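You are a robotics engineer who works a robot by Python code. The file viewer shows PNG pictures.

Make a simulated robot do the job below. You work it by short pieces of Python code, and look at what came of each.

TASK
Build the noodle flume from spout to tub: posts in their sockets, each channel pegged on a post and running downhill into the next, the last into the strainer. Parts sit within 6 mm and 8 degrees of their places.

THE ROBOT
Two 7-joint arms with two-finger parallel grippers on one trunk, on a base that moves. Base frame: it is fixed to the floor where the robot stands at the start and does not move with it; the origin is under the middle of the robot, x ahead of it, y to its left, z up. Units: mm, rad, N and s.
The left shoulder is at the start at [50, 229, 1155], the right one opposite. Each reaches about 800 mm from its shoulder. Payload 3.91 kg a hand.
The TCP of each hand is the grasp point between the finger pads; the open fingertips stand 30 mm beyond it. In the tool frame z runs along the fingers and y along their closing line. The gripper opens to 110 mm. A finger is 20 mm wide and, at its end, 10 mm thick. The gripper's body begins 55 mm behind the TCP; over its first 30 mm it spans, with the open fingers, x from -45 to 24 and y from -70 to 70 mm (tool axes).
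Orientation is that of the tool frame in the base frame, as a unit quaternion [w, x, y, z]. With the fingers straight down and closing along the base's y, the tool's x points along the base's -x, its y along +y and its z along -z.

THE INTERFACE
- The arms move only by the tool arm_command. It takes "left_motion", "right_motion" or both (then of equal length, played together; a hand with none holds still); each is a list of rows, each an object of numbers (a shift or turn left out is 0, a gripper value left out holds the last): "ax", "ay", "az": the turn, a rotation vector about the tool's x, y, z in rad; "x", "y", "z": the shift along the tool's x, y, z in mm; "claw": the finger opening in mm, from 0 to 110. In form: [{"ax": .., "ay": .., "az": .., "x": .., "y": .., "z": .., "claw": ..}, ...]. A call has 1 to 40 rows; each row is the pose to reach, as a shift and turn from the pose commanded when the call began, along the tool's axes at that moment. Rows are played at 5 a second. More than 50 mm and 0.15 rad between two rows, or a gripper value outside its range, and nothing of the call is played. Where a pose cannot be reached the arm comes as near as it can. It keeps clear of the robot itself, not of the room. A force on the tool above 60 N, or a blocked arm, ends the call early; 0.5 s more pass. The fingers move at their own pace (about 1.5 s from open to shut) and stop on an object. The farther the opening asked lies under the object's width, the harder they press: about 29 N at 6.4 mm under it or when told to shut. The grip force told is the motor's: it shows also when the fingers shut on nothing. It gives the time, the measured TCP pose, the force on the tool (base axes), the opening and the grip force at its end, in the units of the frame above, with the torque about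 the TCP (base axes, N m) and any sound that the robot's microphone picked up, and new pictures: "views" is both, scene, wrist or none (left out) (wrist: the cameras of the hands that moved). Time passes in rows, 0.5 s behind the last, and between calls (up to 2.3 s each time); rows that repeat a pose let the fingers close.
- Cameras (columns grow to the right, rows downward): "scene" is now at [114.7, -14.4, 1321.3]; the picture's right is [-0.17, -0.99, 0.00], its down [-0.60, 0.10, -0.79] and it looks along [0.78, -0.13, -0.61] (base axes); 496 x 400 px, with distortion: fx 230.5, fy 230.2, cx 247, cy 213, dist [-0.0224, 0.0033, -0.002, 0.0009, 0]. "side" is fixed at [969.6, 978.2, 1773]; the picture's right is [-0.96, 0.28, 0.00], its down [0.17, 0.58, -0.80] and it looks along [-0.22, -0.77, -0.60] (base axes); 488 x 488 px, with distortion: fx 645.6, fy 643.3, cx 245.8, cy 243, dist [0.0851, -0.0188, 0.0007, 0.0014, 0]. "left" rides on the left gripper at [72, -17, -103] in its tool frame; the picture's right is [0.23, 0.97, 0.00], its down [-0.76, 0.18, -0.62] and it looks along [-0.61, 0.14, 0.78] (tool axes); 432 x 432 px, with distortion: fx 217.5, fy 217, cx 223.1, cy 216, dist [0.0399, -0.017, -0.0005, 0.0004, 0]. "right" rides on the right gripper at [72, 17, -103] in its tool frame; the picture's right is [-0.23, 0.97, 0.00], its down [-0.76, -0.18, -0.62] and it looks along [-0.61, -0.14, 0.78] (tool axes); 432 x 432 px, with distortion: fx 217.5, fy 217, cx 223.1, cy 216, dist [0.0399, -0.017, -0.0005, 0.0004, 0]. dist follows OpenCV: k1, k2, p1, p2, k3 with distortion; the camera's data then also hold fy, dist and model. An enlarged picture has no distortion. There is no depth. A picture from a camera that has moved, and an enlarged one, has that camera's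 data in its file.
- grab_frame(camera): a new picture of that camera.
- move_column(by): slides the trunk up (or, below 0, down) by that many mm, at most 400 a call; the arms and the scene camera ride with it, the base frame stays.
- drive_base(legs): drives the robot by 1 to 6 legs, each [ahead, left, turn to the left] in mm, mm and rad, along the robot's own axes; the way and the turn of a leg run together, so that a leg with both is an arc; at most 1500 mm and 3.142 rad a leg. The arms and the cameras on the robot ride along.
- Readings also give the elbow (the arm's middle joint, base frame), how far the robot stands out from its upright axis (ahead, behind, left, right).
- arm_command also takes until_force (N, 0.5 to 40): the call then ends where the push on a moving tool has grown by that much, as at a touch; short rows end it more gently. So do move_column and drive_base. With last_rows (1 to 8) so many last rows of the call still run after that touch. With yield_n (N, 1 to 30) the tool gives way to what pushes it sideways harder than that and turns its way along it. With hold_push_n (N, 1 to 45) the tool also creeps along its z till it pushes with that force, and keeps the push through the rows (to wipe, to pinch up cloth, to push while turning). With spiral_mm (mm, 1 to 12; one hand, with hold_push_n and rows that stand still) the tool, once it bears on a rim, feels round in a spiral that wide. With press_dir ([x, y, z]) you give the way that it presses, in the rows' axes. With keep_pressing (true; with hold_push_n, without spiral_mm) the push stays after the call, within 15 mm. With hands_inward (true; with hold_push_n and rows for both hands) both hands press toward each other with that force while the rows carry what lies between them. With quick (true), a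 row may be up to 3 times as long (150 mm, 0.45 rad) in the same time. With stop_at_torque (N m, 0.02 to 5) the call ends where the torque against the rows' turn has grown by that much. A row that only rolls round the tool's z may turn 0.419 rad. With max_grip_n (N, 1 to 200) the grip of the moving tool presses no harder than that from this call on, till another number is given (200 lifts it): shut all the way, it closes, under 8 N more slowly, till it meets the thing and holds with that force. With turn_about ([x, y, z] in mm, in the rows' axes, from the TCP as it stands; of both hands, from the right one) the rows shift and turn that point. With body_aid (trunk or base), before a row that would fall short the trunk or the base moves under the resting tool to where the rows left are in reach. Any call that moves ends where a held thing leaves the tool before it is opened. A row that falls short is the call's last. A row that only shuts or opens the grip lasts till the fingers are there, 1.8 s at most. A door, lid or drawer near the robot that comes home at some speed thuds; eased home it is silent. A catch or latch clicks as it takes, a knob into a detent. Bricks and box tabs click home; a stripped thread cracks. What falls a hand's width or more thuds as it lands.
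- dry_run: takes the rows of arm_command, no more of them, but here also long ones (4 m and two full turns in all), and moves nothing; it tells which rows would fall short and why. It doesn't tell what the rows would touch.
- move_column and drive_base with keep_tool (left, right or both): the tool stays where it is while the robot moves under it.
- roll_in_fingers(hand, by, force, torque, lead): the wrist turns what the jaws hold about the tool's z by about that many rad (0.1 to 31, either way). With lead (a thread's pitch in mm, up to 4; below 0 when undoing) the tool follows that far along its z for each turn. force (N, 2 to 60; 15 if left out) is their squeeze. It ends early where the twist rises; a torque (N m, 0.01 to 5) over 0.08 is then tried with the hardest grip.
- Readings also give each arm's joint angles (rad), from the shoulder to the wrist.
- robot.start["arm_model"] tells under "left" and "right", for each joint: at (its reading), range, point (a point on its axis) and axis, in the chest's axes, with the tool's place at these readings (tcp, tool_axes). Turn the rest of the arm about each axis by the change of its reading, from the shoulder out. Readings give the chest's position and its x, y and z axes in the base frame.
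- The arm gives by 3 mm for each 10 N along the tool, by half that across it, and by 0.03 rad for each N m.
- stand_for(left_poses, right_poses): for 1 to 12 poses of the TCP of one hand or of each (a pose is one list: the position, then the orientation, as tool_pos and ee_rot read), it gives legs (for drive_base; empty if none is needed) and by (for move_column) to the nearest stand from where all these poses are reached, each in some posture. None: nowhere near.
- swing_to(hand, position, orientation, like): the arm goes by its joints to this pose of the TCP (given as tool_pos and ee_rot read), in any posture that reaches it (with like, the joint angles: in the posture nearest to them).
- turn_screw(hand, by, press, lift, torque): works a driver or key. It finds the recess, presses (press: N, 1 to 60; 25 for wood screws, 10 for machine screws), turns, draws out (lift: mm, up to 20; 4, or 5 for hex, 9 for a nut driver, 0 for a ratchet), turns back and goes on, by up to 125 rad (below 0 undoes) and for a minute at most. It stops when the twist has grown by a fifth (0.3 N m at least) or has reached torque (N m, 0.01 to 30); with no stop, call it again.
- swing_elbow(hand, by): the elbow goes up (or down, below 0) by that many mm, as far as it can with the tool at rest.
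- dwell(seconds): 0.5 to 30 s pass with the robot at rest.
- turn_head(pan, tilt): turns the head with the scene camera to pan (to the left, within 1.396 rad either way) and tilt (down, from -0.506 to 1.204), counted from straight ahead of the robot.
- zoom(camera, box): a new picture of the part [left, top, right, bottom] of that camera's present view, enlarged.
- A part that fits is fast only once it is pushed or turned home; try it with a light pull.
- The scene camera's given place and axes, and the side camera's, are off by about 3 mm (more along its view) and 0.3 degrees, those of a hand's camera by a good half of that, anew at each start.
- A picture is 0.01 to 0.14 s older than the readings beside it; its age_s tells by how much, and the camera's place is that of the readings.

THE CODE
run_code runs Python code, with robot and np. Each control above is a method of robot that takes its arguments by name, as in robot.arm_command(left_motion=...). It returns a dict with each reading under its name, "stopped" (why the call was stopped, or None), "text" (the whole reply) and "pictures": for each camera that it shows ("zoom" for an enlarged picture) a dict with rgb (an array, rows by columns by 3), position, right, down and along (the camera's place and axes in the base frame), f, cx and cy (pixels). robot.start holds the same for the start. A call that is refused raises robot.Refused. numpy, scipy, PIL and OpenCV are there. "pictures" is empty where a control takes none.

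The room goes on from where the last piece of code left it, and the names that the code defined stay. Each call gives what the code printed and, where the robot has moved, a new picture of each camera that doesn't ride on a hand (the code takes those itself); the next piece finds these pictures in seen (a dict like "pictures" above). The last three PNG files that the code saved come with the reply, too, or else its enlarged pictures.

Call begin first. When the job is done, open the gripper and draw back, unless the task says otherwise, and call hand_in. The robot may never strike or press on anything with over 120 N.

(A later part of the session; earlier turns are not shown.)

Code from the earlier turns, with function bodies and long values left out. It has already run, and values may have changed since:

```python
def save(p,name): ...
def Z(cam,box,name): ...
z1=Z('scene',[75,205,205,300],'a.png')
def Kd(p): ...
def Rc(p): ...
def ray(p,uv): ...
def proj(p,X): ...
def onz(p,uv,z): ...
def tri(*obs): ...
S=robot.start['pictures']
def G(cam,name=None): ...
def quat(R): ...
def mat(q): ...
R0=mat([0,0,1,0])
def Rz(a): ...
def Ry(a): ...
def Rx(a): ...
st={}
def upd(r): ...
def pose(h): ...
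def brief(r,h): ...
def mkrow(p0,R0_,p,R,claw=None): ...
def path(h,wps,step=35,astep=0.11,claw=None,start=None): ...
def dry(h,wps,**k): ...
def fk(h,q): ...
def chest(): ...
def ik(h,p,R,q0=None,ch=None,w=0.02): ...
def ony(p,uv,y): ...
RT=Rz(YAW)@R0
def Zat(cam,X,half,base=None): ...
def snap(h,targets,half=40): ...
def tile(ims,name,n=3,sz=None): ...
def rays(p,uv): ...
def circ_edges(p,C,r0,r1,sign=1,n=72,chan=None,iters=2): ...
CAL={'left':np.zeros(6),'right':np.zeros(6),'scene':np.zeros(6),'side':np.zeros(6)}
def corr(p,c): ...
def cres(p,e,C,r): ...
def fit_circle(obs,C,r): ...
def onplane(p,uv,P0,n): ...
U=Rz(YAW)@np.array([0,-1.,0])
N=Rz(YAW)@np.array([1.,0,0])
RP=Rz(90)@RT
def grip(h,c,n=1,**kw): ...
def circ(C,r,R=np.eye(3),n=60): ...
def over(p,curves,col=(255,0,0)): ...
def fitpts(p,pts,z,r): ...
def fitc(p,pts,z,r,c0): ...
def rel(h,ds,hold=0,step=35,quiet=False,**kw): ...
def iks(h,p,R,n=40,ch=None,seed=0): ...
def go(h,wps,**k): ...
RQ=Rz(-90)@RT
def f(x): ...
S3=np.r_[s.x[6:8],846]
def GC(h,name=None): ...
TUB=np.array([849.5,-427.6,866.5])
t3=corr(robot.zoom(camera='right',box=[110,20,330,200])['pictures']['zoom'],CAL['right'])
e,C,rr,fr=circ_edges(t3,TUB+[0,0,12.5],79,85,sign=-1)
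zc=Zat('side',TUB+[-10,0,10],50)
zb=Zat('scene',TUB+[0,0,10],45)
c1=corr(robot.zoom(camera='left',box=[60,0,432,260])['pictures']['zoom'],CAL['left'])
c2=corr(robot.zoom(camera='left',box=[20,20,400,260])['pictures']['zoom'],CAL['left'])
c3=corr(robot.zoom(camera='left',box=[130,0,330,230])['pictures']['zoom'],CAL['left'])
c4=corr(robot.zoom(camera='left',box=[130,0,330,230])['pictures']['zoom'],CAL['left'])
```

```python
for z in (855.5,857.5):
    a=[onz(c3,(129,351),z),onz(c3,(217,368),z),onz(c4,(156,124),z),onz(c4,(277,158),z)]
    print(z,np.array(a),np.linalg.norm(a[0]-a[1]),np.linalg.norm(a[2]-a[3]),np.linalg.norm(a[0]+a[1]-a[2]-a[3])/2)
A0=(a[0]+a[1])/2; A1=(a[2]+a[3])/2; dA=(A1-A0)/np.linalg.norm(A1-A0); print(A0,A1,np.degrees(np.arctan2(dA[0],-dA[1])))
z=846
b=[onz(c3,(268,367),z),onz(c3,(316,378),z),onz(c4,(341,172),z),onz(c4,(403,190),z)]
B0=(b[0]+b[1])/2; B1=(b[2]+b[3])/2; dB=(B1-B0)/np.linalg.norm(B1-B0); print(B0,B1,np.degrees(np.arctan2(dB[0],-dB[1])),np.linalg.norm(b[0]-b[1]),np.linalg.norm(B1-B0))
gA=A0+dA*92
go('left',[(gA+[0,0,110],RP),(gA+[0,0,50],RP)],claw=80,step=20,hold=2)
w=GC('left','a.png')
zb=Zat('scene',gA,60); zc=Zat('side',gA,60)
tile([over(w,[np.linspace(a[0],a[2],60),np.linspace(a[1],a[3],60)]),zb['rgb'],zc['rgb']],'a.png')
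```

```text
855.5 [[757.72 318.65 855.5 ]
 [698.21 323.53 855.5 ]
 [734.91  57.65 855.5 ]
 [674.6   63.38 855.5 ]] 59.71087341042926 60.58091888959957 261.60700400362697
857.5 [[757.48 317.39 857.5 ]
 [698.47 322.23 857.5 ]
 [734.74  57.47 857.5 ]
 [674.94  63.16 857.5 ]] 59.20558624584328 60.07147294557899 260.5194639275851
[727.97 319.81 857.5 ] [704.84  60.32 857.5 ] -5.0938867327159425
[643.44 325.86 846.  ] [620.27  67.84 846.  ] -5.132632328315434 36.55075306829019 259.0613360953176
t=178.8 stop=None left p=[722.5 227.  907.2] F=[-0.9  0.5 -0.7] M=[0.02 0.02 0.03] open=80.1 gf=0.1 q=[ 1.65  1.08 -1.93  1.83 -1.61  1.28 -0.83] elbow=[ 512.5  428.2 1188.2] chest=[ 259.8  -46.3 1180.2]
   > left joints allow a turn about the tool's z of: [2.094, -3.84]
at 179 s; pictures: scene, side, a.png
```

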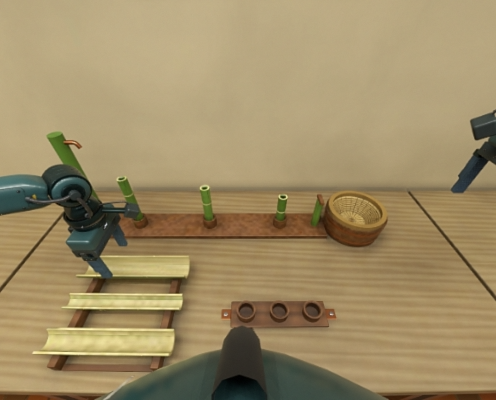

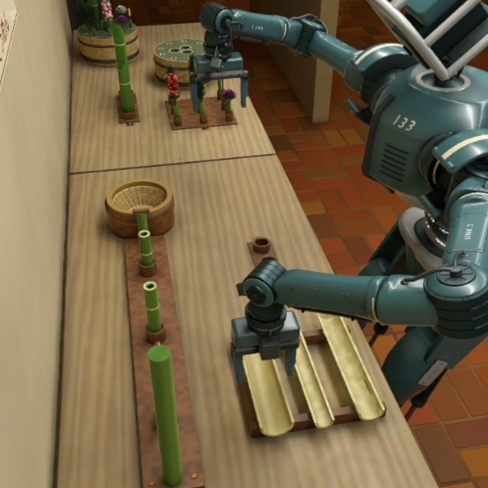

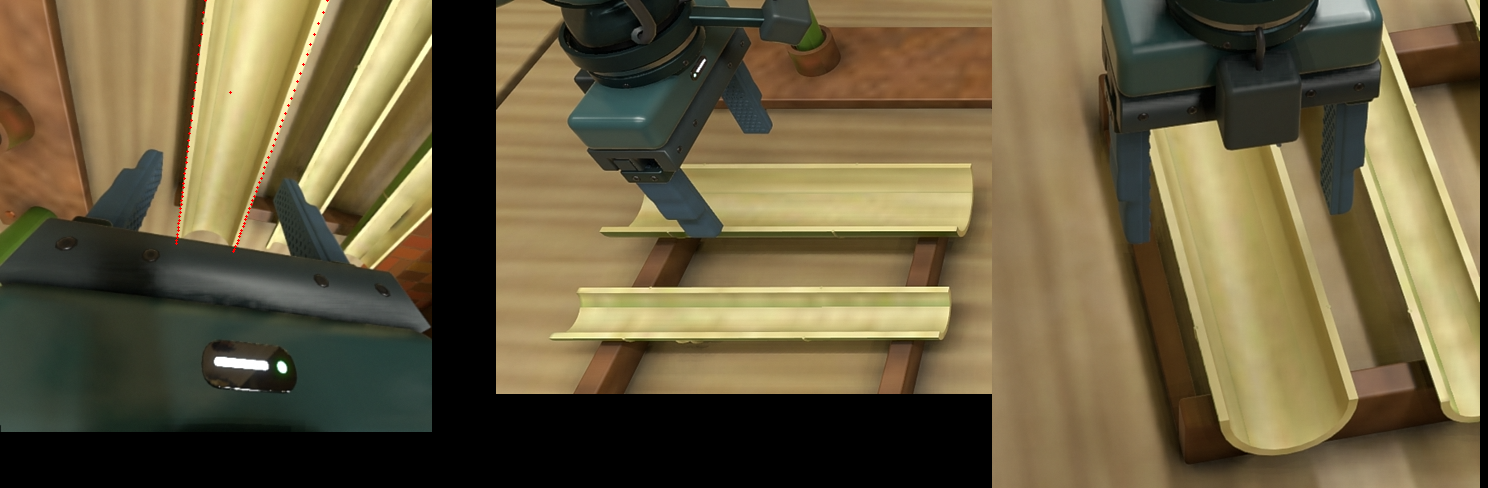

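```python
YC=-5.0
def Rch(tilt,yaw=YC,flip=90): return Rz(yaw)@Rx(tilt)@Rz(flip)@R0
RA=Rch(-7)
gA=A0+dA*85+N*0.7
go('left',[(gA+[0,0,8]-RA[:,2]*35,RA)],step=10,hold=1)
go('left',[(gA+[0,0,8],RA)],step=5,hold=1,until_force=4)
w=GC('left'); zb=Zat('scene',gA,60); zc=Zat('side',gA,60)
tile([over(w,[np.linspace(a[0],a[2],60),np.linspace(a[1],a[3],60)]),zb['rgb'],zc['rgb']],'a.png')
```

```text
t=179.7 stop=None left p=[719.4 238.6 901.2] F=[ 0.2 -0.5 -0.1] M=[0.02 0.01 0.02] open=80.1 gf=0.1 q=[ 1.61  1.15 -1.9   1.79 -1.52  1.21 -0.95] elbow=[ 497.7  437.2 1181.1] chest=[ 259.9  -46.4 1180.2]
   > left joints allow a turn about the tool's z of: [1.92, -3.84]
t=181.7 stop=None left p=[721.3 236.3 865.8] F=[ 0.2 -0.5  0.7] M=[-0.01 -0.03  0.  ] open=80.1 gf=0.2 q=[ 1.53  1.11 -1.92  1.74 -1.55  1.12 -0.97] elbow=[ 506.5  433.9 1166.7] chest=[ 259.8  -46.2 1180.2]
   > left joints allow a turn about the tool's z of: [1.92, -3.84]
at 182 s; pictures: scene, side, a.png
```

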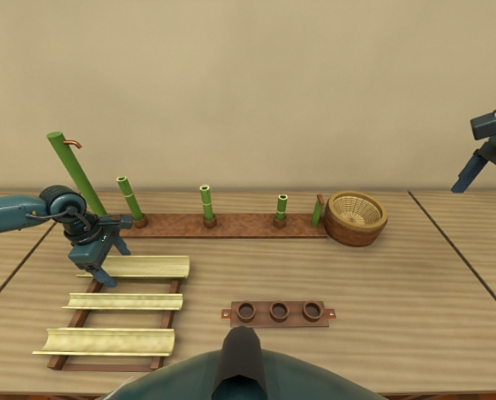

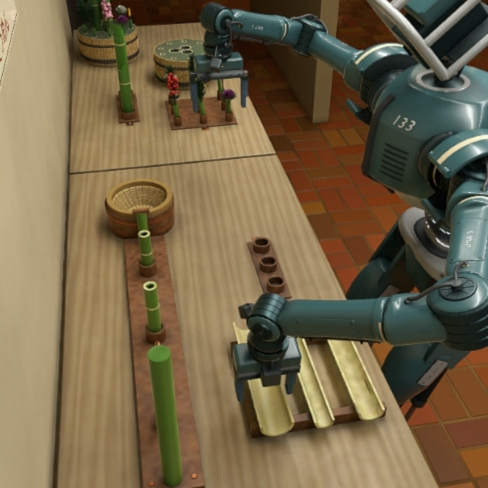

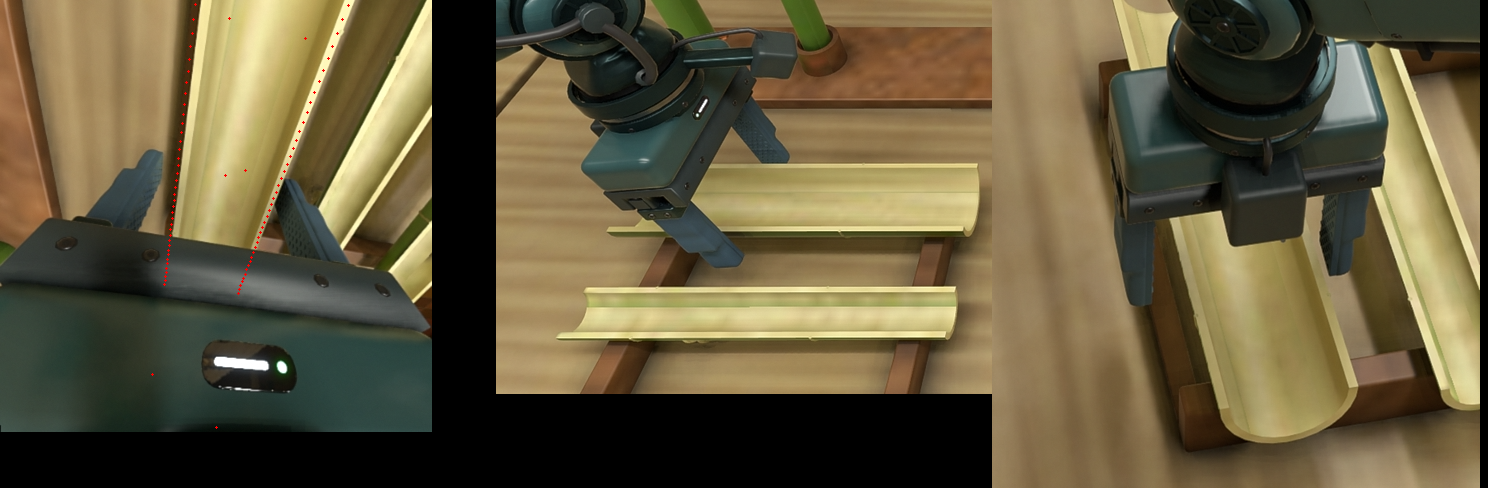

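```python
rel('left',[-N*1.7],hold=1)
grip('left',64); grip('left',0); pg=pose('left'); wA0=GC('left')
rel('left',[[0,0,3],[0,0,8],[0,0,20],[0,0,60]],step=10,hold=1)
go('left',[(pose('left')[0]+[0,-30,70],Rch(0))],step=15,hold=1)
wA1=GC('left'); p,R=pose('left'); zb=Zat('scene',p+[0,-30,-20],70)
tile([wA0['rgb'],wA1['rgb'],zb['rgb']],'a.png')
```

```text
t=182.3 stop=None left p=[719.3 237.3 865.8] F=[0.4 0.4 0.2] M=[-0.01  0.02 -0.02] open=80.1 gf=0.0 q=[ 1.53  1.11 -1.92  1.75 -1.55  1.12 -0.96] elbow=[ 505.7  432.8 1164.8] chest=[ 259.8  -46.3 1180.2]
   > left joints allow a turn about the tool's z of: [1.92, -3.84]
t=182.9 stop=None left p=[719.2 237.3 865.8] F=[-0.3  0.3  0.9] M=[ 0.01  0.   -0.04] open=64.0 gf=0.5 q=[ 1.53  1.11 -1.92  1.75 -1.55  1.12 -0.96] elbow=[ 505.7  432.8 1164.8] chest=[ 259.8  -46.3 1180.2]
   > left joints allow a turn about the tool's z of: [1.92, -3.84]
t=183.8 stop=None left p=[719.3 237.3 865.8] F=[-1.   0.4 -0.5] M=[ 0.    0.01 -0.01] open=62.0 gf=28.7 q=[ 1.53  1.11 -1.92  1.75 -1.55  1.12 -0.96] elbow=[ 505.7  432.8 1164.8] chest=[ 259.8  -46.3 1180.2]
   > left joints allow a turn about the tool's z of: [1.92, -3.84]
t=185.8 stop=None left p=[720.1 236.1 926. ] F=[ 0.3 -0.6 -0.3] M=[ 0.02 -0.06 -0.02] open=62.0 gf=29.5 q=[ 1.63  1.16 -1.85  1.81 -1.5   1.27 -0.95] elbow=[ 492.1  442.3 1184.8] chest=[ 259.8  -46.3 1180.1]
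   > left joints allow a turn about the tool's z of: [1.92, -3.84]
t=187.6 stop=None left p=[719.8 206.9 996.1] F=[ 0.2  0.7 -0.6] M=[0.06 0.03 0.02] open=62.0 gf=28.4 q=[ 1.83  1.06 -1.85  1.88 -1.47  1.48 -0.78] elbow=[ 512.8  425.  1210.2] chest=[ 260.9  -46.7 1175.2]
   > left joints allow a turn about the tool's z of: [2.094, -3.665]
at 188 s; pictures: scene, side, a.png
```

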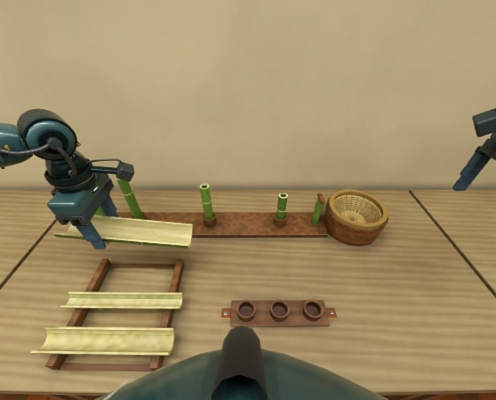

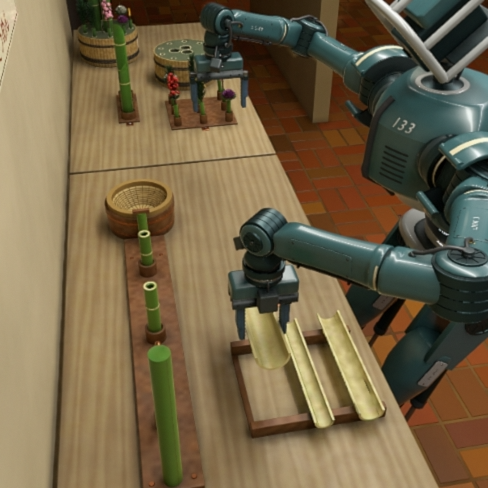

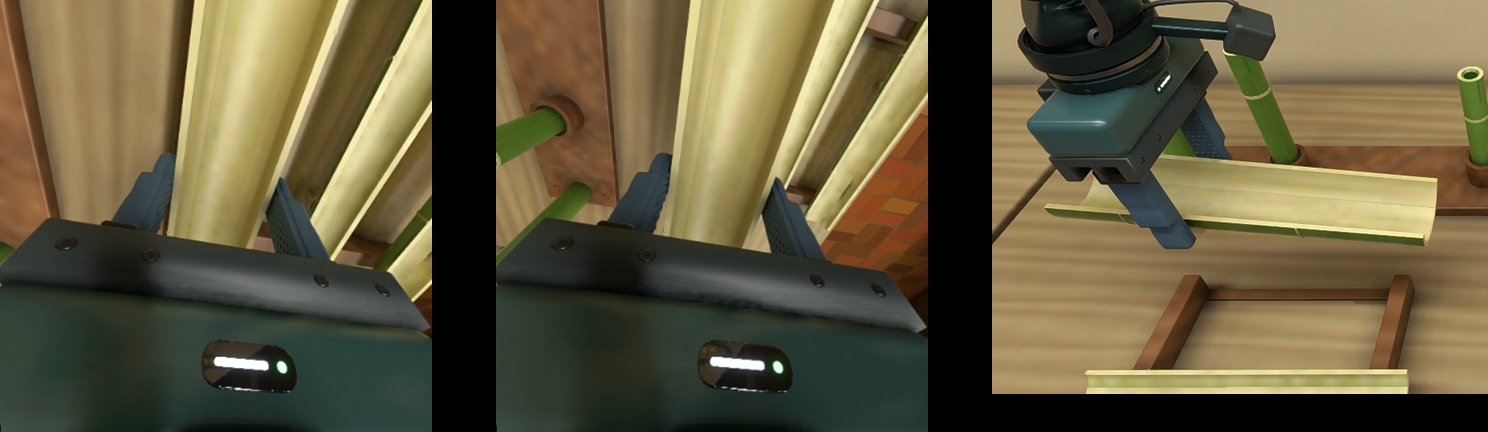

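```python
dry('left',[([740,0,1120],Rch(0)),([740,-40,1215],Rch(0))])
go('left',[([740,0,1120],Rch(0)),([740,-40,1215],Rch(0))],step=25,hold=2)
p,R=pose('left'); h1=Zat('scene',p+[0,-40,-20],90); h2=Zat('scene',p+[0,10,-40],30); print(h1['position'])
save(h1,'a.png'); save(h2,'b.png')
```

```text
10 rows: every row is in reach
t=191.0 stop=None left p=[ 739.8  -40.6 1213.1] F=[ 0.   0.  -1.1] M=[ 0.06  0.   -0.04] open=62.0 gf=29.0 q=[ 2.08  0.25 -1.61  1.25 -1.12  1.81 -0.53] elbow=[ 599.4  213.4 1326.3] chest=[ 261.   -46.7 1175.7]
   > left joints allow a turn about the tool's z of: [2.443, -4.014]
[ 372.2  -55.7 1333.7]
at 191 s; pictures: scene, side, a.png, b.png
```

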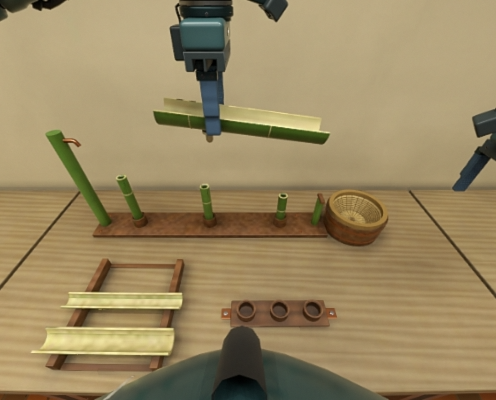

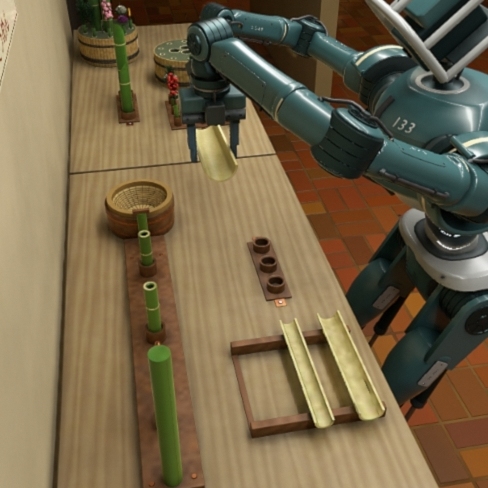

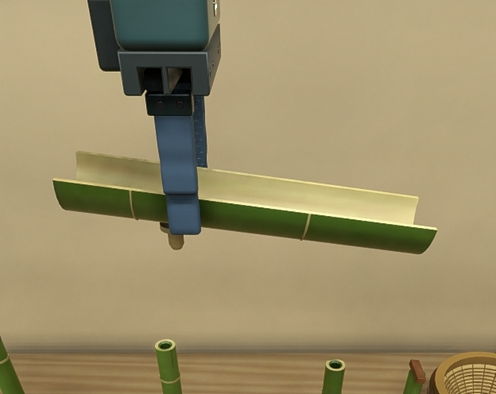

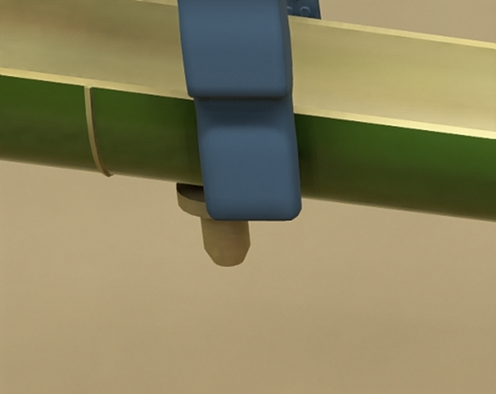

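```python
pv=[(h2,pose('left'))]
go('left',[([740,-40,1215],Rch(0,yaw=35))],hold=2)
p,R=pose('left'); pv.append((Zat('scene',p+[0,0,-40],30),pose('left')))
go('left',[([740,-40,1215],Rch(0,yaw=-45))],hold=2)
p,R=pose('left'); pv.append((Zat('scene',p+[0,0,-40],30),pose('left')))
ims=[]
for z,(p,R) in pv:
    fing=[p+R@np.array([x,y,30]) for x in np.linspace(-10,10,9) for y in (31,41)]
    ax=[p+R@np.array([-10,0,k]) for k in range(30,66,3)]
    ims.append(over(z,[np.array(fing),np.array(ax)]))
tile(ims,'a.png')
```

```text
t=192.9 stop=None left p=[ 740.9  -41.6 1215.6] F=[-0.1  0.4 -1.5] M=[0.04 0.03 0.01] open=62.0 gf=29.3 q=[ 2.13  0.25 -1.68  1.24 -1.06  1.78  0.14] elbow=[ 590.6  212.9 1334.7] chest=[ 260.5  -46.5 1176.2]
   > left joints allow a turn about the tool's z of: [3.142, -3.316]
t=196.0 stop=None left p=[ 739.4  -39.1 1215.1] F=[ 0.3 -0.2 -1. ] M=[-0.02 -0.01  0.  ] open=62.0 gf=29.0 q=[ 2.08  0.26 -1.59  1.25 -1.13  1.82 -1.23] elbow=[ 600.5  214.4 1323.7] chest=[ 260.8  -46.6 1174.3]
   > left joints allow a turn about the tool's z of: [1.745, -4.712]
at 196 s; pictures: scene, side, a.png
```

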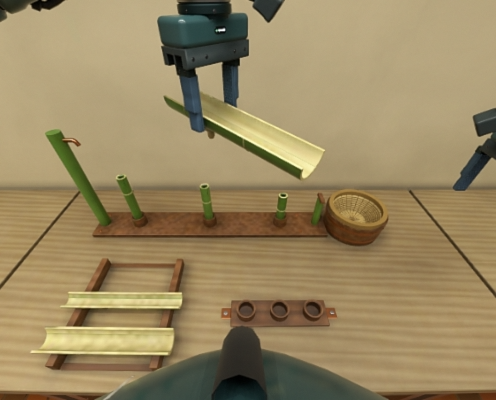

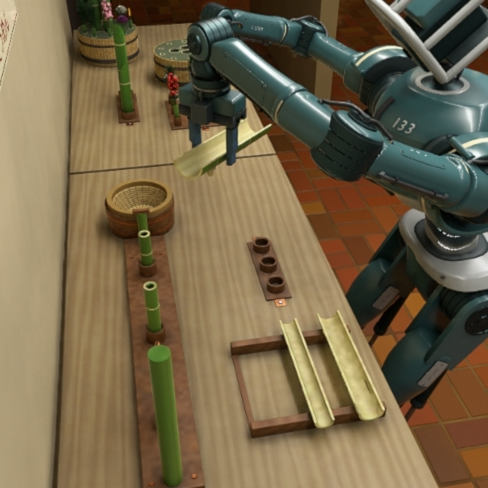

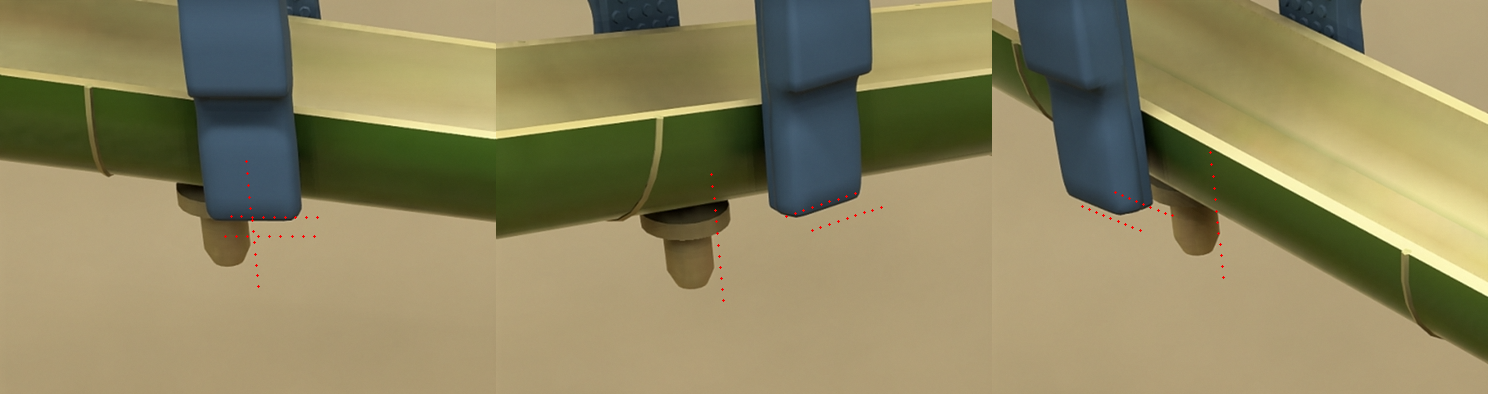

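```python
def intool(z,pR):
    p,R=pR; q=dict(z); q['position']=R.T@(np.array(z['position'])-p)
    for k in ('right','down','along'): q[k]=R.T@np.array(z[k])
    return q
tv=[intool(z,pR) for z,pR in pv]
fobs=[(255,220),(829-496,206),(1094-992,204)]
bias=[np.array(o)-proj(t,[0,40,30])[0] for t,o in zip(tv,fobs)]; print(bias)
bm=np.mean(bias,0)
print('tip',tri(*[(t,np.array(o)-b) for t,o,b in zip(tv,[(228,262),(195,284),(205,250)],bias)]))
print('tip',tri(*[(t,np.array(o)-bm) for t,o,b in zip(tv,[(228,262),(195,284),(205,250)],bias)]))
print('collar',onplane(tv[1],np.array((190,226))-bias[1],[0,0,0],[0,1,0]))
print('collar dia',np.linalg.norm(onplane(tv[1],(145,226),[-11,0,40],tv[1]['along'])-onplane(tv[1],(235,226),[-11,0,40],tv[1]['along'])),'peg dia',np.linalg.norm(onplane(tv[1],(169,255),[-11,0,45],tv[1]['along'])-onplane(tv[1],(217,255),[-11,0,45],tv[1]['along'])))
t=intool(h1,pv[0][1])
e0=onplane(t,(53,180),[0,30,0],[0,1,0]);e1=onplane(t,(437,229),[0,30,0],[0,1,0]);print(e0,e1,np.degrees(np.arctan2((e1-e0)[2],(e1-e0)[0])))
```

```text
[array([-14.89, -13.94]), array([-14.95, -10.79]), array([-19.71, -12.4 ])]
tip (array([-13.99,  -1.78,  60.94]), array([0.12, 0.04, 0.12]))
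tip (array([-13.86,  -0.92,  60.58]), array([0.53, 0.46, 0.24]))
collar [-14.71   0.    44.63]
collar dia 22.225436840718213 peg dia 11.962378355934929
[-87.4   30.    -5.27] [170.16  30.    26.39] 7.006663474115741
at 196 s; pictures: none, as the robot has not moved
```

```python
PEG=np.array([-14,-0.8,60.5])
go('left',[([740,-40,1215],Rch(0)),([730,60,1100],Rch(0))],step=25)
print(onz(S['scene'],(368,360),0),onz(S['scene'],(355,362),0),onz(S['scene'],(410,290),760),onz(S['scene'],(445,286),760))
print(onz(S['scene'],(120,388),0),onz(S['scene'],(45,316),760),onz(S['scene'],(10,320),760))
for zz_ in (500,600,700):
    print(zz_,onz(S['scene'],(400,305),zz_))
print(st['stands out'])
```

```text
t=199.3 stop=None left p=[ 729.3   60.1 1100.2] F=[-0.1  0.1 -1.3] M=[ 0.07 -0.01  0.  ] open=62.0 gf=28.6 q=[ 2.    0.62 -1.78  1.7  -1.22  1.58 -0.54] elbow=[ 582.6  321.9 1281.9] chest=[ 259.7  -46.5 1176. ]
   > left joints allow a turn about the tool's z of: [2.443, -3.84]
[ 471.21 -709.13    0.  ] [ 474.52 -637.78    0.  ] [ 408.12 -527.51  760.  ] [ 401.67 -636.34  760.  ]
[554.18 527.74   0.  ] [492.35 446.8  760.  ] [494.   530.43 760.  ]
500 [ 491.32 -678.91  500.  ]
600 [ 445.46 -598.    600.  ]
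700 [ 399.6  -517.09  700.  ]
[515.0, 295.0, 460.0, 588.0]
at 199 s; pictures: scene, side
```

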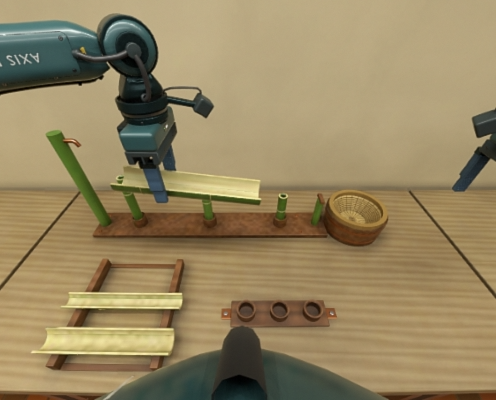

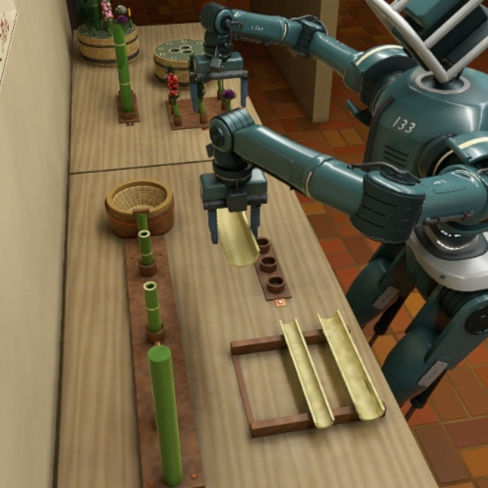

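```python
r=upd(robot.move_column(by=20)); brief(r,'left')
r=upd(robot.drive_base(legs=[[0,-240,0]])); brief(r,'left'); print(r['robot x, y, heading'])
T3=np.array([867.9,-202.5,925.]); RA0=Rch(0)
def tcp_for(T,R,peg,dz): return T+[0,0,dz]-R@peg
tg=tcp_for(T3,RA0,PEG,0); print(tg)
dry('left',[(tg+[0,0,70],RA0),(tg+[0,0,-18],RA0)])
```

```text
t=200.2 stop=None left p=[ 728.5   59.1 1120.7] F=[ 0.2  0.3 -0.5] M=[ 0.03 -0.02  0.02] open=62.0 gf=28.9 q=[ 2.01  0.62 -1.79  1.69 -1.21  1.58 -0.54] elbow=[ 582.5  322.2 1301.7] chest=[ 260.4  -47.  1191.7]
t=203.1 stop=None left p=[ 710.1 -178.7 1120.2] F=[-0.9  0.3 -1. ] M=[ 0.03  0.05 -0.01] open=62.0 gf=28.7 q=[ 2.01  0.62 -1.79  1.69 -1.21  1.58 -0.54] elbow=[ 560.8   82.4 1302.1] chest=[ 239.7 -284.1 1192.1]
[239.9, -285.4, -0.085]
[ 865.88 -216.38  985.5 ]
8 rows: every row is in reach
at 203 s; pictures: scene, side
```

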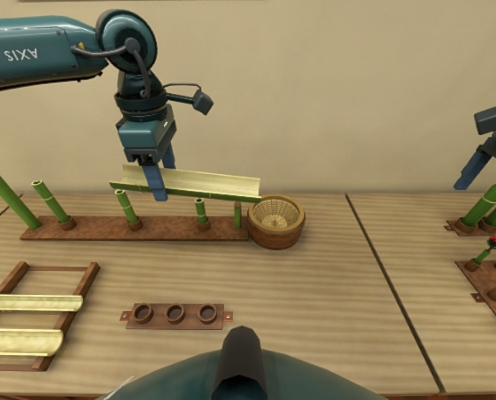

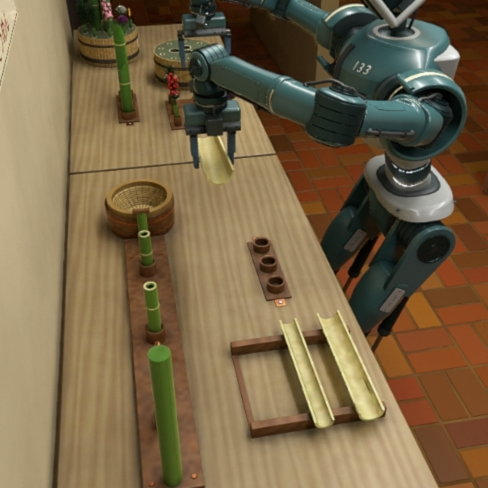

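```python
def Rlook(yaw,pitch): return Rz(yaw)@Ry(-pitch)@R0
print(pose('right')[0])
for yaw,pos in ((10,[725,-245,950]),(25,[735,-280,950])):
    print(ik('right',pos,Rlook(yaw,60)))
    dry('right',[([620,-520,1050],Rlook(-20,20)),(pos,Rlook(yaw,60))])
```

```text
[ 601.5 -719.3 1119.5]
(array([ 1.52,  0.07, -2.01,  1.81, -2.83,  1.33, -1.23]), np.float64(0.027054695801247), np.float64(0.01713543605209349), array([ 578.31, -547.3 , 1168.41]))
22 rows: every row is in reach
(array([ 1.71,  0.21, -2.16,  1.89, -2.83,  0.95, -1.25]), np.float64(4.72889250760537), np.float64(3.8869477051330272), array([ 569.83, -591.88, 1223.45]))
23 rows: right hand would fall short: row 23 (row 23: joint 5 at its end (1 is at the shoulder); short by 19.0 mm and 0.07 rad; another posture of the arm reaches the last pose; with body_aid the robot looks for a place from which the rows are in reach)
at 203 s; pictures: scene, side
```

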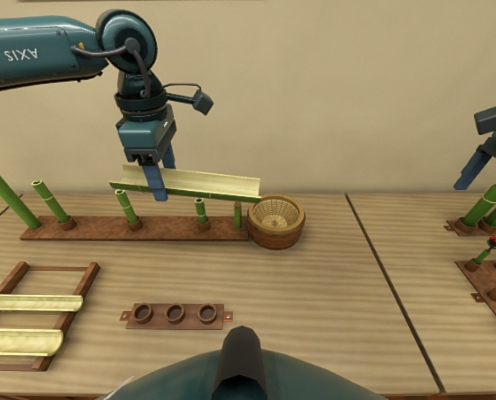

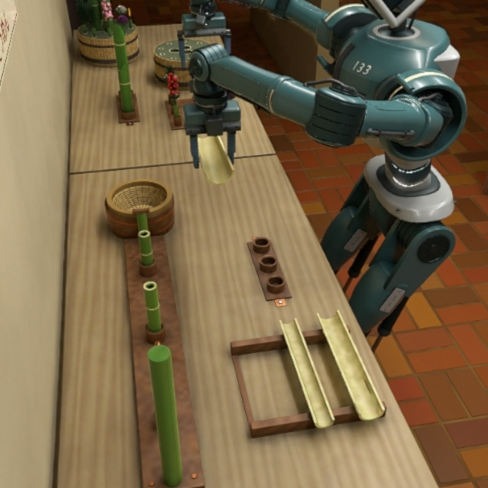

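```python
go('left',[(tg+[0,0,80],RA0),(tg+[0,0,30],RA0)],step=20,hold=1)
go('left',[(tg+[0,0,12],RA0)],step=6,hold=2)
hs=Zat('scene',T3+[0,0,15],30)
print(ik('right',[715,-225,955],Rlook(-5,55)))
go('right',[([620,-520,1050],Rlook(-25,20)),([680,-260,975],Rlook(-5,55)),([715,-225,955],Rlook(-5,55))],step=30,hold=2)
w=GC('right'); zr=corr(Zat('right',T3+[0,0,10],40),CAL['right'])
p,R=pose('left'); tip=p+R@PEG
tile([hs['rgb'],w['rgb'],over(zr,[circ(T3,13),circ(tip,3.7)])],'a.png'); print(tip)
```

```text
t=206.0 stop=None left p=[ 866.2 -217.2 1015.4] F=[ 0.4  1.  -1.5] M=[0.04 0.02 0.  ] open=62.0 gf=29.1 q=[ 1.69  0.18 -1.82  0.78 -1.33  1.5  -1.  ] elbow=[ 620.9  -45.7 1224.4] chest=[ 241.1 -286.  1192.1]
   > left joints allow a turn about the tool's z of: [1.92, -4.014]
t=207.2 stop=None left p=[ 864.7 -214.9  998.8] F=[ 0.7  0.1 -0.1] M=[ 0.04  0.02 -0.01] open=62.0 gf=28.6 q=[ 1.67  0.2  -1.83  0.81 -1.34  1.46 -0.98] elbow=[ 621.9  -44.  1215.1] chest=[ 241.2 -286.  1192.1]
   > left joints allow a turn about the tool's z of: [1.92, -4.014]
(array([ 1.5 , -0.1 , -1.92,  1.66, -2.6 ,  1.56, -1.17]), np.float64(0.024275686545238775), np.float64(0.008572713418332009), array([ 579.98, -494.52, 1163.28]))
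t=212.8 stop=None right p=[ 714.5 -226.   955.4] F=[0.7 0.8 0.2] M=[ 0.02 -0.01 -0.01] open=110.0 gf=0.1 q=[ 1.59 -0.13 -1.98  1.68 -2.52  1.51 -1.1 ] elbow=[ 576.9 -485.  1183.3] chest=[ 240.6 -285.  1188. ]
   > right joints allow a turn about the tool's z of: [4.363, -2.269]
[ 867.78 -201.63  936.43]
at 213 s; pictures: scene, side, a.png
```

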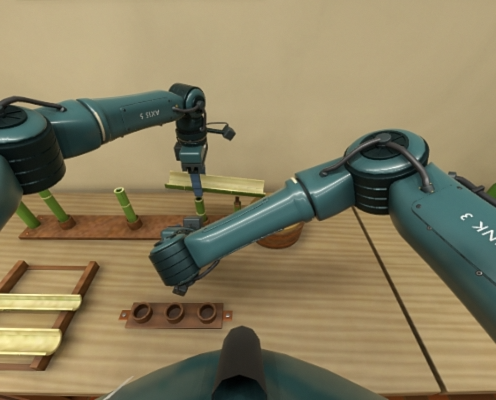

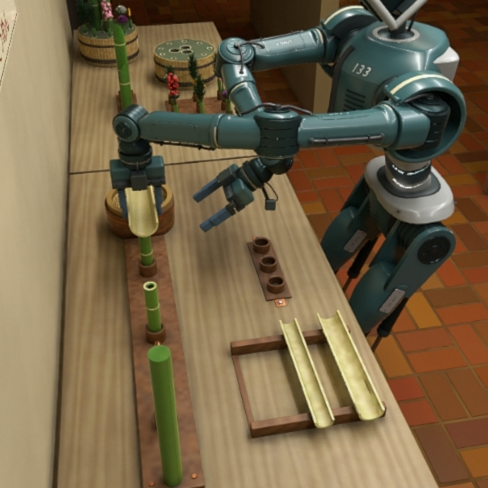

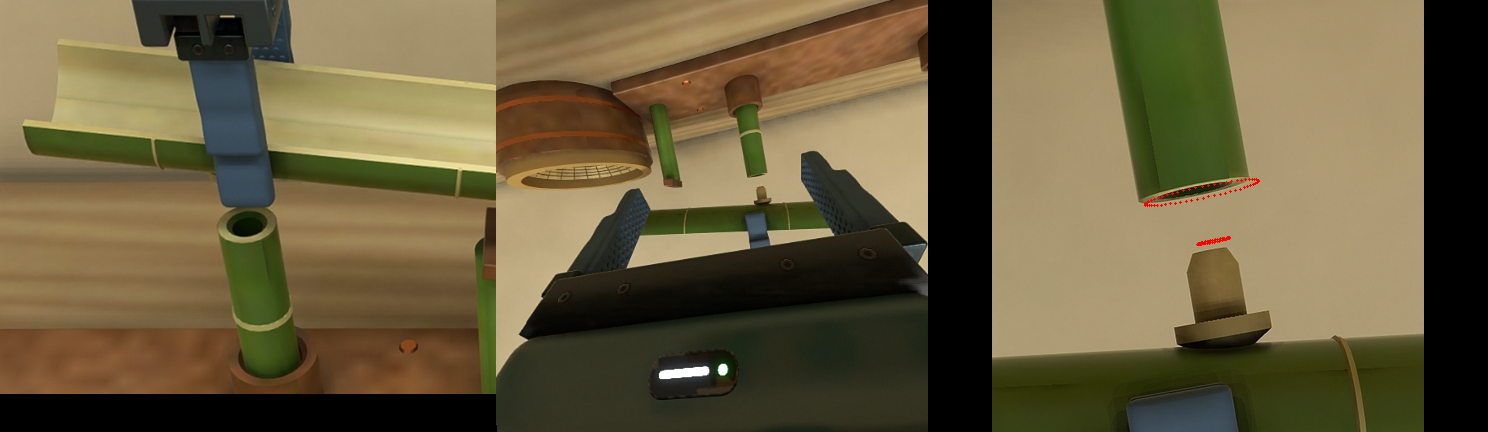

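```python
def uz(X,T): d=X-T; return np.array([d@U,d[2]])
pt=onplane(zr,(202,190),T3,N); pk=onplane(zr,(220,250),T3,N); pb=onplane(zr,(228,315),T3,N); p0=onplane(zr,(164,0),T3,N)
print('post',uz(pt,T3),'low',uz(p0,T3),'tip',uz(pk,T3),'base',uz(pb,T3))
c0=onplane(zr,(183,327),T3,N);c1_=onplane(zr,(277,311),T3,N); print('collar',uz(c0,T3),uz(c1_,T3))
zw=corr(robot.zoom(camera='right',box=[140,140,320,260])['pictures']['zoom'],CAL['right'])
zc=Zat('side',T3+[0,30,20],40)
p,R=pose('left')
tile([zw['rgb'],over(zc,[circ(T3+[0,4,4],13),circ(S3+[0,4,4],21),np.array([p+R@np.array([-86,30*np.cos(t),-5+30*np.sin(t)])+[0,4,4] for t in np.linspace(0,np.pi,30)])])],'a.png')
```

```text
post [ 1.4  -0.85] low [  2.36 -45.02] tip [-0.25 13.48] base [ 0.53 28.56]
collar [11.14 29.39] [-10.52  29.72]
at 213 s; pictures: a.png
```

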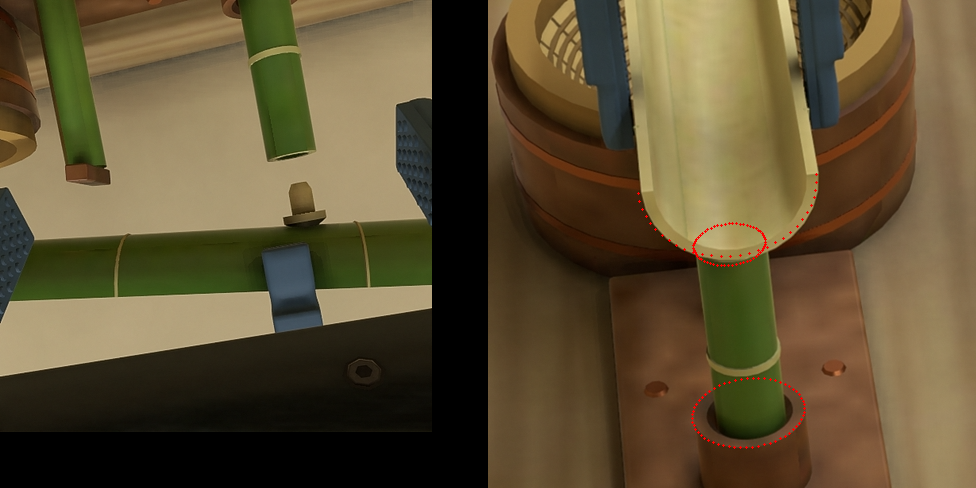

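```python
rel('left',[U*1.3-N*0.7+[0,0,-6]],step=4,hold=1)
z0=pose('left')[0][2]
rel('left',[[0,0,-32]],step=1.5,until_force=4)
print(pose('left')[0][2]-z0)
zw=corr(robot.zoom(camera='right',box=[140,130,320,250])['pictures']['zoom'],CAL['right'])
zr=corr(Zat('right',T3+[0,0,5],36),CAL['right'])
zc=Zat('side',T3+[0,30,20],40)
tile([zw['rgb'],zr['rgb'],zc['rgb']],'a.png')
```

```text
t=213.5 stop=None left p=[ 863.9 -217.1  991. ] F=[-0.1  0.7 -0.2] M=[ 0.02  0.   -0.01] open=62.0 gf=28.5 q=[ 1.67  0.2  -1.85  0.82 -1.32  1.45 -0.97] elbow=[ 618.3  -46.5 1212.4] chest=[ 240.6 -285.1 1188. ]
   > left joints allow a turn about the tool's z of: [1.92, -4.014]
t=218.1 stop=stopped in row 20 (left hand): the force on the tool changed by as much as was asked; the commanded pose now lies on the row's line, as far along as the tool got left p=[ 864.7 -215.7  966.6] F=[-0.7 -1.4  1.1] M=[ 0.   -0.01 -0.03] open=62.0 gf=28.9 q=[ 1.63  0.2  -1.86  0.81 -1.34  1.41 -0.98] elbow=[ 618.6  -48.  1200.3] chest=[ 240.5 -285.1 1187.9]
   > left joints allow a turn about the tool's z of: [1.92, -4.014]
   > stopped in row 20 (left hand): the force on the tool changed by as much as was asked; the commanded pose now lies on the row's line, as far along as the tool got
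-24.399999999999977
at 218 s; pictures: scene, side, a.png
```

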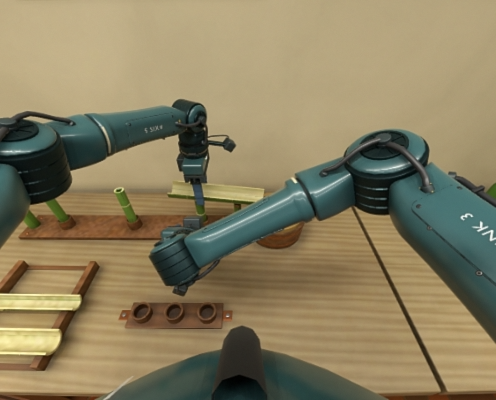

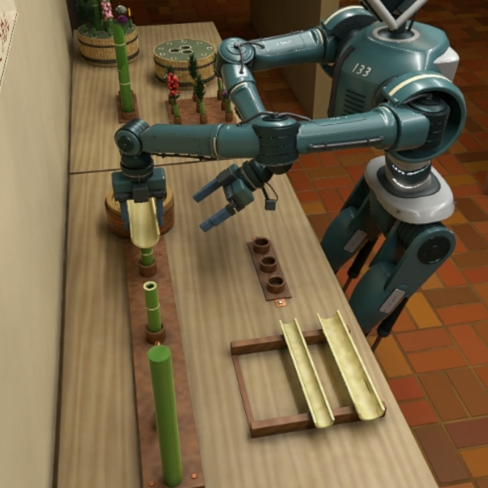

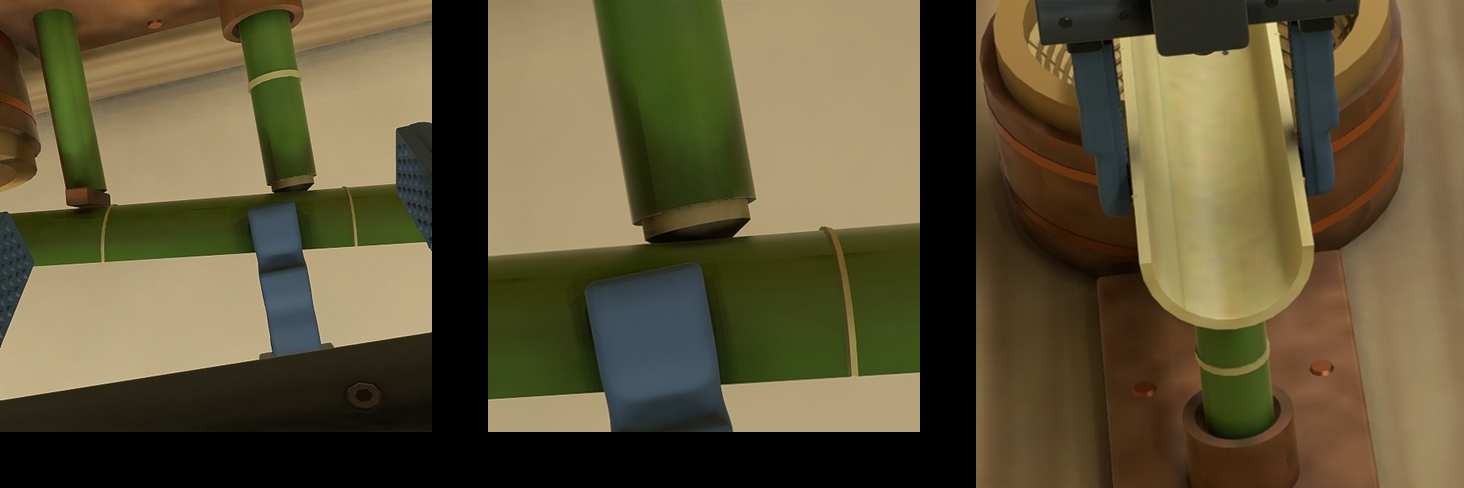

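```python
grip('left',66); grip('left',84)
rel('left',[[0,0,15],[0,0,75]],step=10,hold=1)
zw=corr(robot.zoom(camera='right',box=[140,130,320,250])['pictures']['zoom'],CAL['right'])
wl=GC('left')
zc=Zat('side',T3+[0,-40,20],60)
tile([zw['rgb'],wl['rgb'],zc['rgb']],'a.png')
```

```text
t=218.7 stop=None left p=[ 864.7 -215.8  966.5] F=[-0.6 -0.7 -0.1] M=[-0.03 -0.01  0.  ] open=65.7 gf=0.0 q=[ 1.63  0.2  -1.86  0.81 -1.34  1.41 -0.98] elbow=[ 618.6  -48.  1200.3] chest=[ 240.5 -285.1 1188. ]
   > left joints allow a turn about the tool's z of: [1.92, -4.014]
t=219.2 stop=None left p=[ 864.7 -215.8  966.5] F=[ 0.7 -0.4 -1. ] M=[0.03 0.   0.01] open=83.8 gf=0.0 q=[ 1.63  0.2  -1.86  0.81 -1.34  1.41 -0.98] elbow=[ 618.6  -48.  1200.3] chest=[ 240.5 -285.  1188. ]
   > left joints allow a turn about the tool's z of: [1.92, -4.014]
t=221.2 stop=None left p=[ 863.8 -216.1 1042.5] F=[-0.8  0.   0.6] M=[-0.02 -0.02 -0.01] open=83.8 gf=0.1 q=[ 1.74  0.2  -1.81  0.81 -1.3   1.53 -0.98] elbow=[ 617.8  -47.2 1235.7] chest=[ 240.5 -285.1 1188. ]
   > left joints allow a turn about the tool's z of: [1.92, -4.014]
at 221 s; pictures: scene, side, a.png
```

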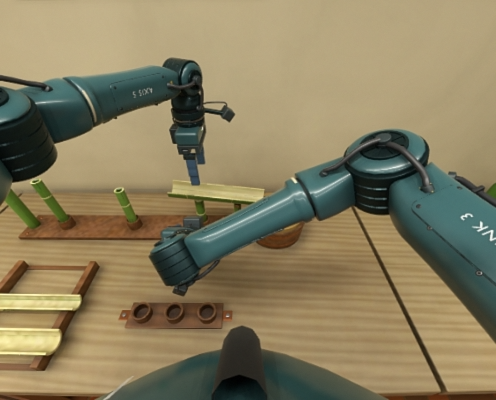

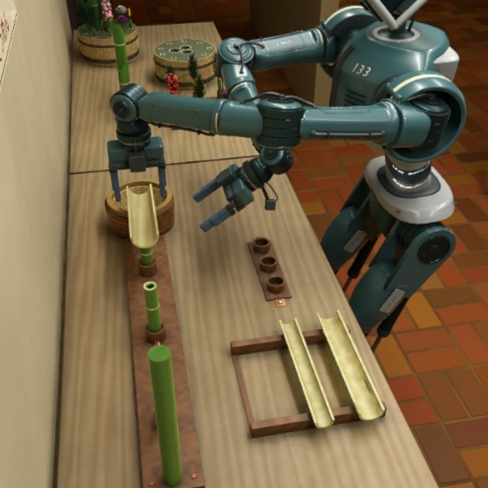

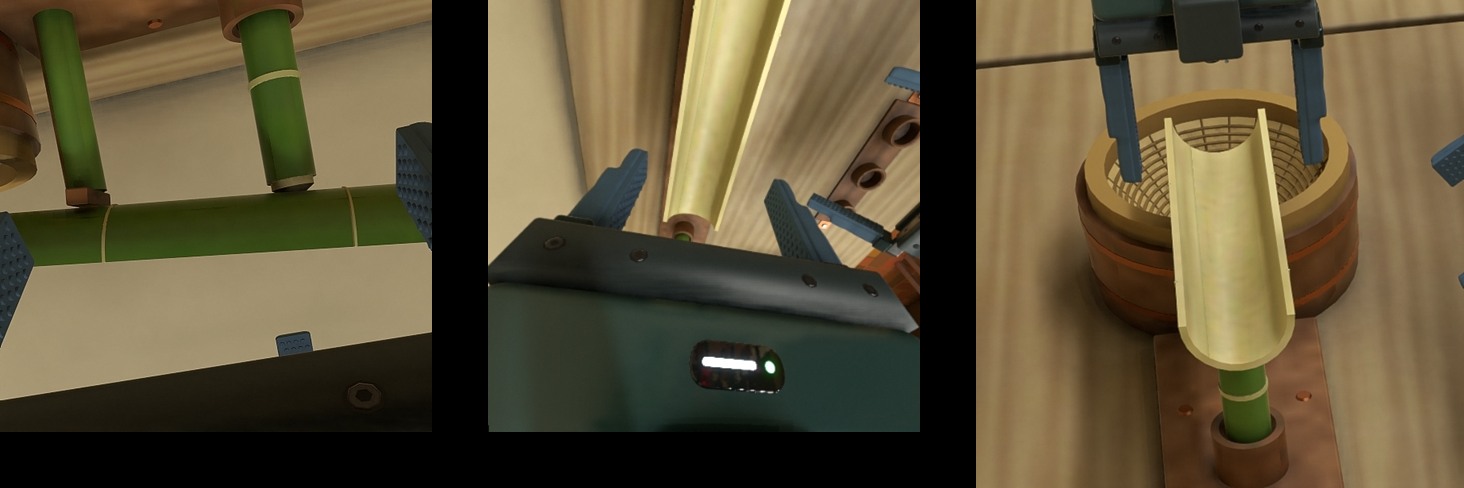

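```python
go('right',[([670,-270,985],Rlook(-5,55)),([600,-540,1060],Rlook(-15,40))],step=30)
go('left',[([860,-200,1090],RA0),([650,-20,1100],RA0)],step=30)
r=upd(robot.drive_base(legs=[[-50,175,0]])); brief(r,'left'); print(r['robot x, y, heading'])
C0e=np.array([556.8,332.3,851.5]); C1e=np.array([535.6,73.9,851.5]); dC=(C0e-C1e)/np.linalg.norm(C0e-C1e)
gC=C1e+dC*85; print(gC)
RC=Rch(7,flip=270)
print(ik('left',gC+[0,0,12],RC,q0=[1.6,1.2,-1.8,2.1,-1.5,1.3,2.6]))
dry('left',[([600,170,1020],Rch(0,flip=180)),([545,170,1000],Rch(0,flip=270)),(gC+[0,0,12],RC)])
```

```text
t=224.0 stop=None right p=[ 614.9 -485.  1044.9] F=[0.5 1.2 0.3] M=[ 0.01  0.   -0.02] open=110.0 gf=0.1 q=[ 1.92  0.82 -1.93  2.51 -2.24  1.53 -1.25] elbow=[ 466.8 -751.7 1258.1] chest=[ 240.7 -284.8 1188. ]
   > right hand out of reach, approached as far as the arm can: row 12 (row 12: joint 4 at its end (1 is at the shoulder); short by 29.0 mm and 0.035 rad)
   > right joints allow a turn about the tool's z of: [4.712, -2.094]
Traceback (most recent call last):
  File "code60", line 2, in <module>
    go('right',[([670,-270,985],Rlook(-5,55)),([600,-540,1060],Rlook(-15,40))],step=30)
    ~~^^^^^^^^^^^^^^^^^^^^^^^^^^^^^^^^^^^^^^^^^^^^^^^^^^^^^^^^^^^^^^^^^^^^^^^^^^^^^^^^^
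  File "code29", line 5, in go
    if 'out of reach' in r['text']: raise RuntimeError('fell short')
                                    ^^^^^^^^^^^^^^^^^^^^^^^^^^^^^^^^
RuntimeError: fell short
at 224 s; pictures: scene, side
```

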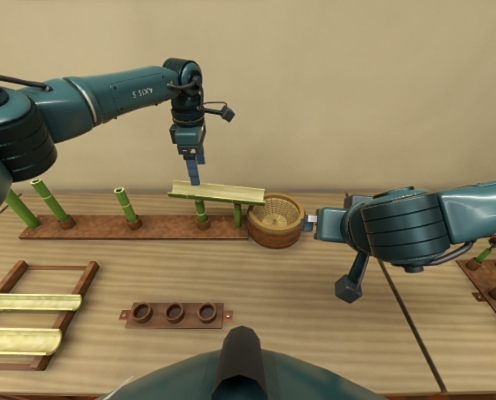

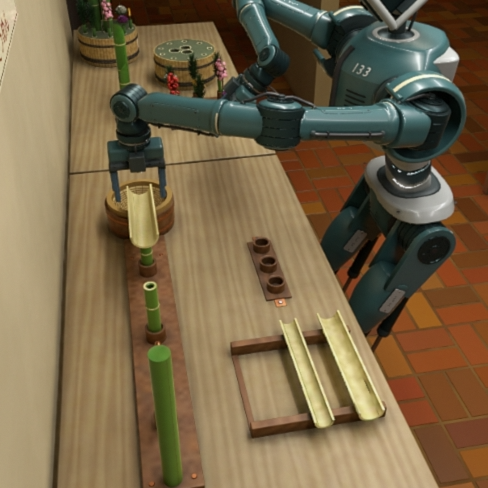

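```python
go('right',[([690,-560,1080],Rlook(-20,35))],step=30)
go('left',[([860,-200,1090],RA0),([650,-20,1100],RA0)],step=30)
r=upd(robot.drive_base(legs=[[-50,175,0]])); brief(r,'left'); print(r['robot x, y, heading'])
C0e=np.array([556.8,332.3,851.5]); C1e=np.array([535.6,73.9,851.5]); dC=(C0e-C1e)/np.linalg.norm(C0e-C1e)
gC=C1e+dC*85; print(gC)
RC=Rch(7,flip=270)
print(ik('left',gC+[0,0,12],RC,q0=[1.6,1.2,-1.8,2.1,-1.5,1.3,2.6]))
dry('left',[([600,170,1020],Rch(0,flip=180)),([545,170,1000],Rch(0,flip=270)),(gC+[0,0,12],RC)])
```

```text
t=225.2 stop=None right p=[ 690.3 -561.2 1081.2] F=[ 0.5 -0.4 -0.6] M=[ 0.01  0.   -0.01] open=110.0 gf=0.1 q=[ 1.98  0.98 -1.87  2.17 -1.97  1.41 -1.64] elbow=[ 424.6 -775.2 1257.6] chest=[ 240.4 -285.1 1188. ]
   > right joints allow a turn about the tool's z of: [4.712, -1.396]
t=228.0 stop=None left p=[ 649.5  -20.  1099.9] F=[ 0.3 -0.1  0.6] M=[-0.01  0.02  0.  ] open=83.8 gf=0.1 q=[ 2.07  1.18 -1.82  2.03 -1.31  1.69 -0.73] elbow=[ 457.1  203.6 1252.6] chest=[ 240.5 -286.3 1188.4]
   > left joints allow a turn about the tool's z of: [2.269, -3.665]
t=230.4 stop=None left p=[ 614.8  157.2 1099.5] F=[0.  0.8 0.2] M=[-0.02  0.   -0.03] open=83.8 gf=0.1 q=[ 2.07  1.18 -1.82  2.03 -1.31  1.69 -0.73] elbow=[ 422.3  383.1 1246.2] chest=[ 204.7 -106.6 1188.5]
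[206.7, -107.3, -0.078]
[542.55 158.62 851.5 ]
(array([ 1.46,  1.19, -1.98,  2.24, -1.99,  1.32,  2.7 ]), np.float64(0.009521096436302506), np.float64(0.005220292129891563), array([ 423.54,  388.22, 1165.72]))
34 rows: left hand would fall short: row 30, 31, 32, 33, 34 (row 30: joint 7 at its end (1 is at the shoulder); short by 0.0 mm and 0.785 rad; another posture of the arm reaches the last pose; with body_aid the robot looks for a place from which the rows are in reach)
at 230 s; pictures: scene, side
```

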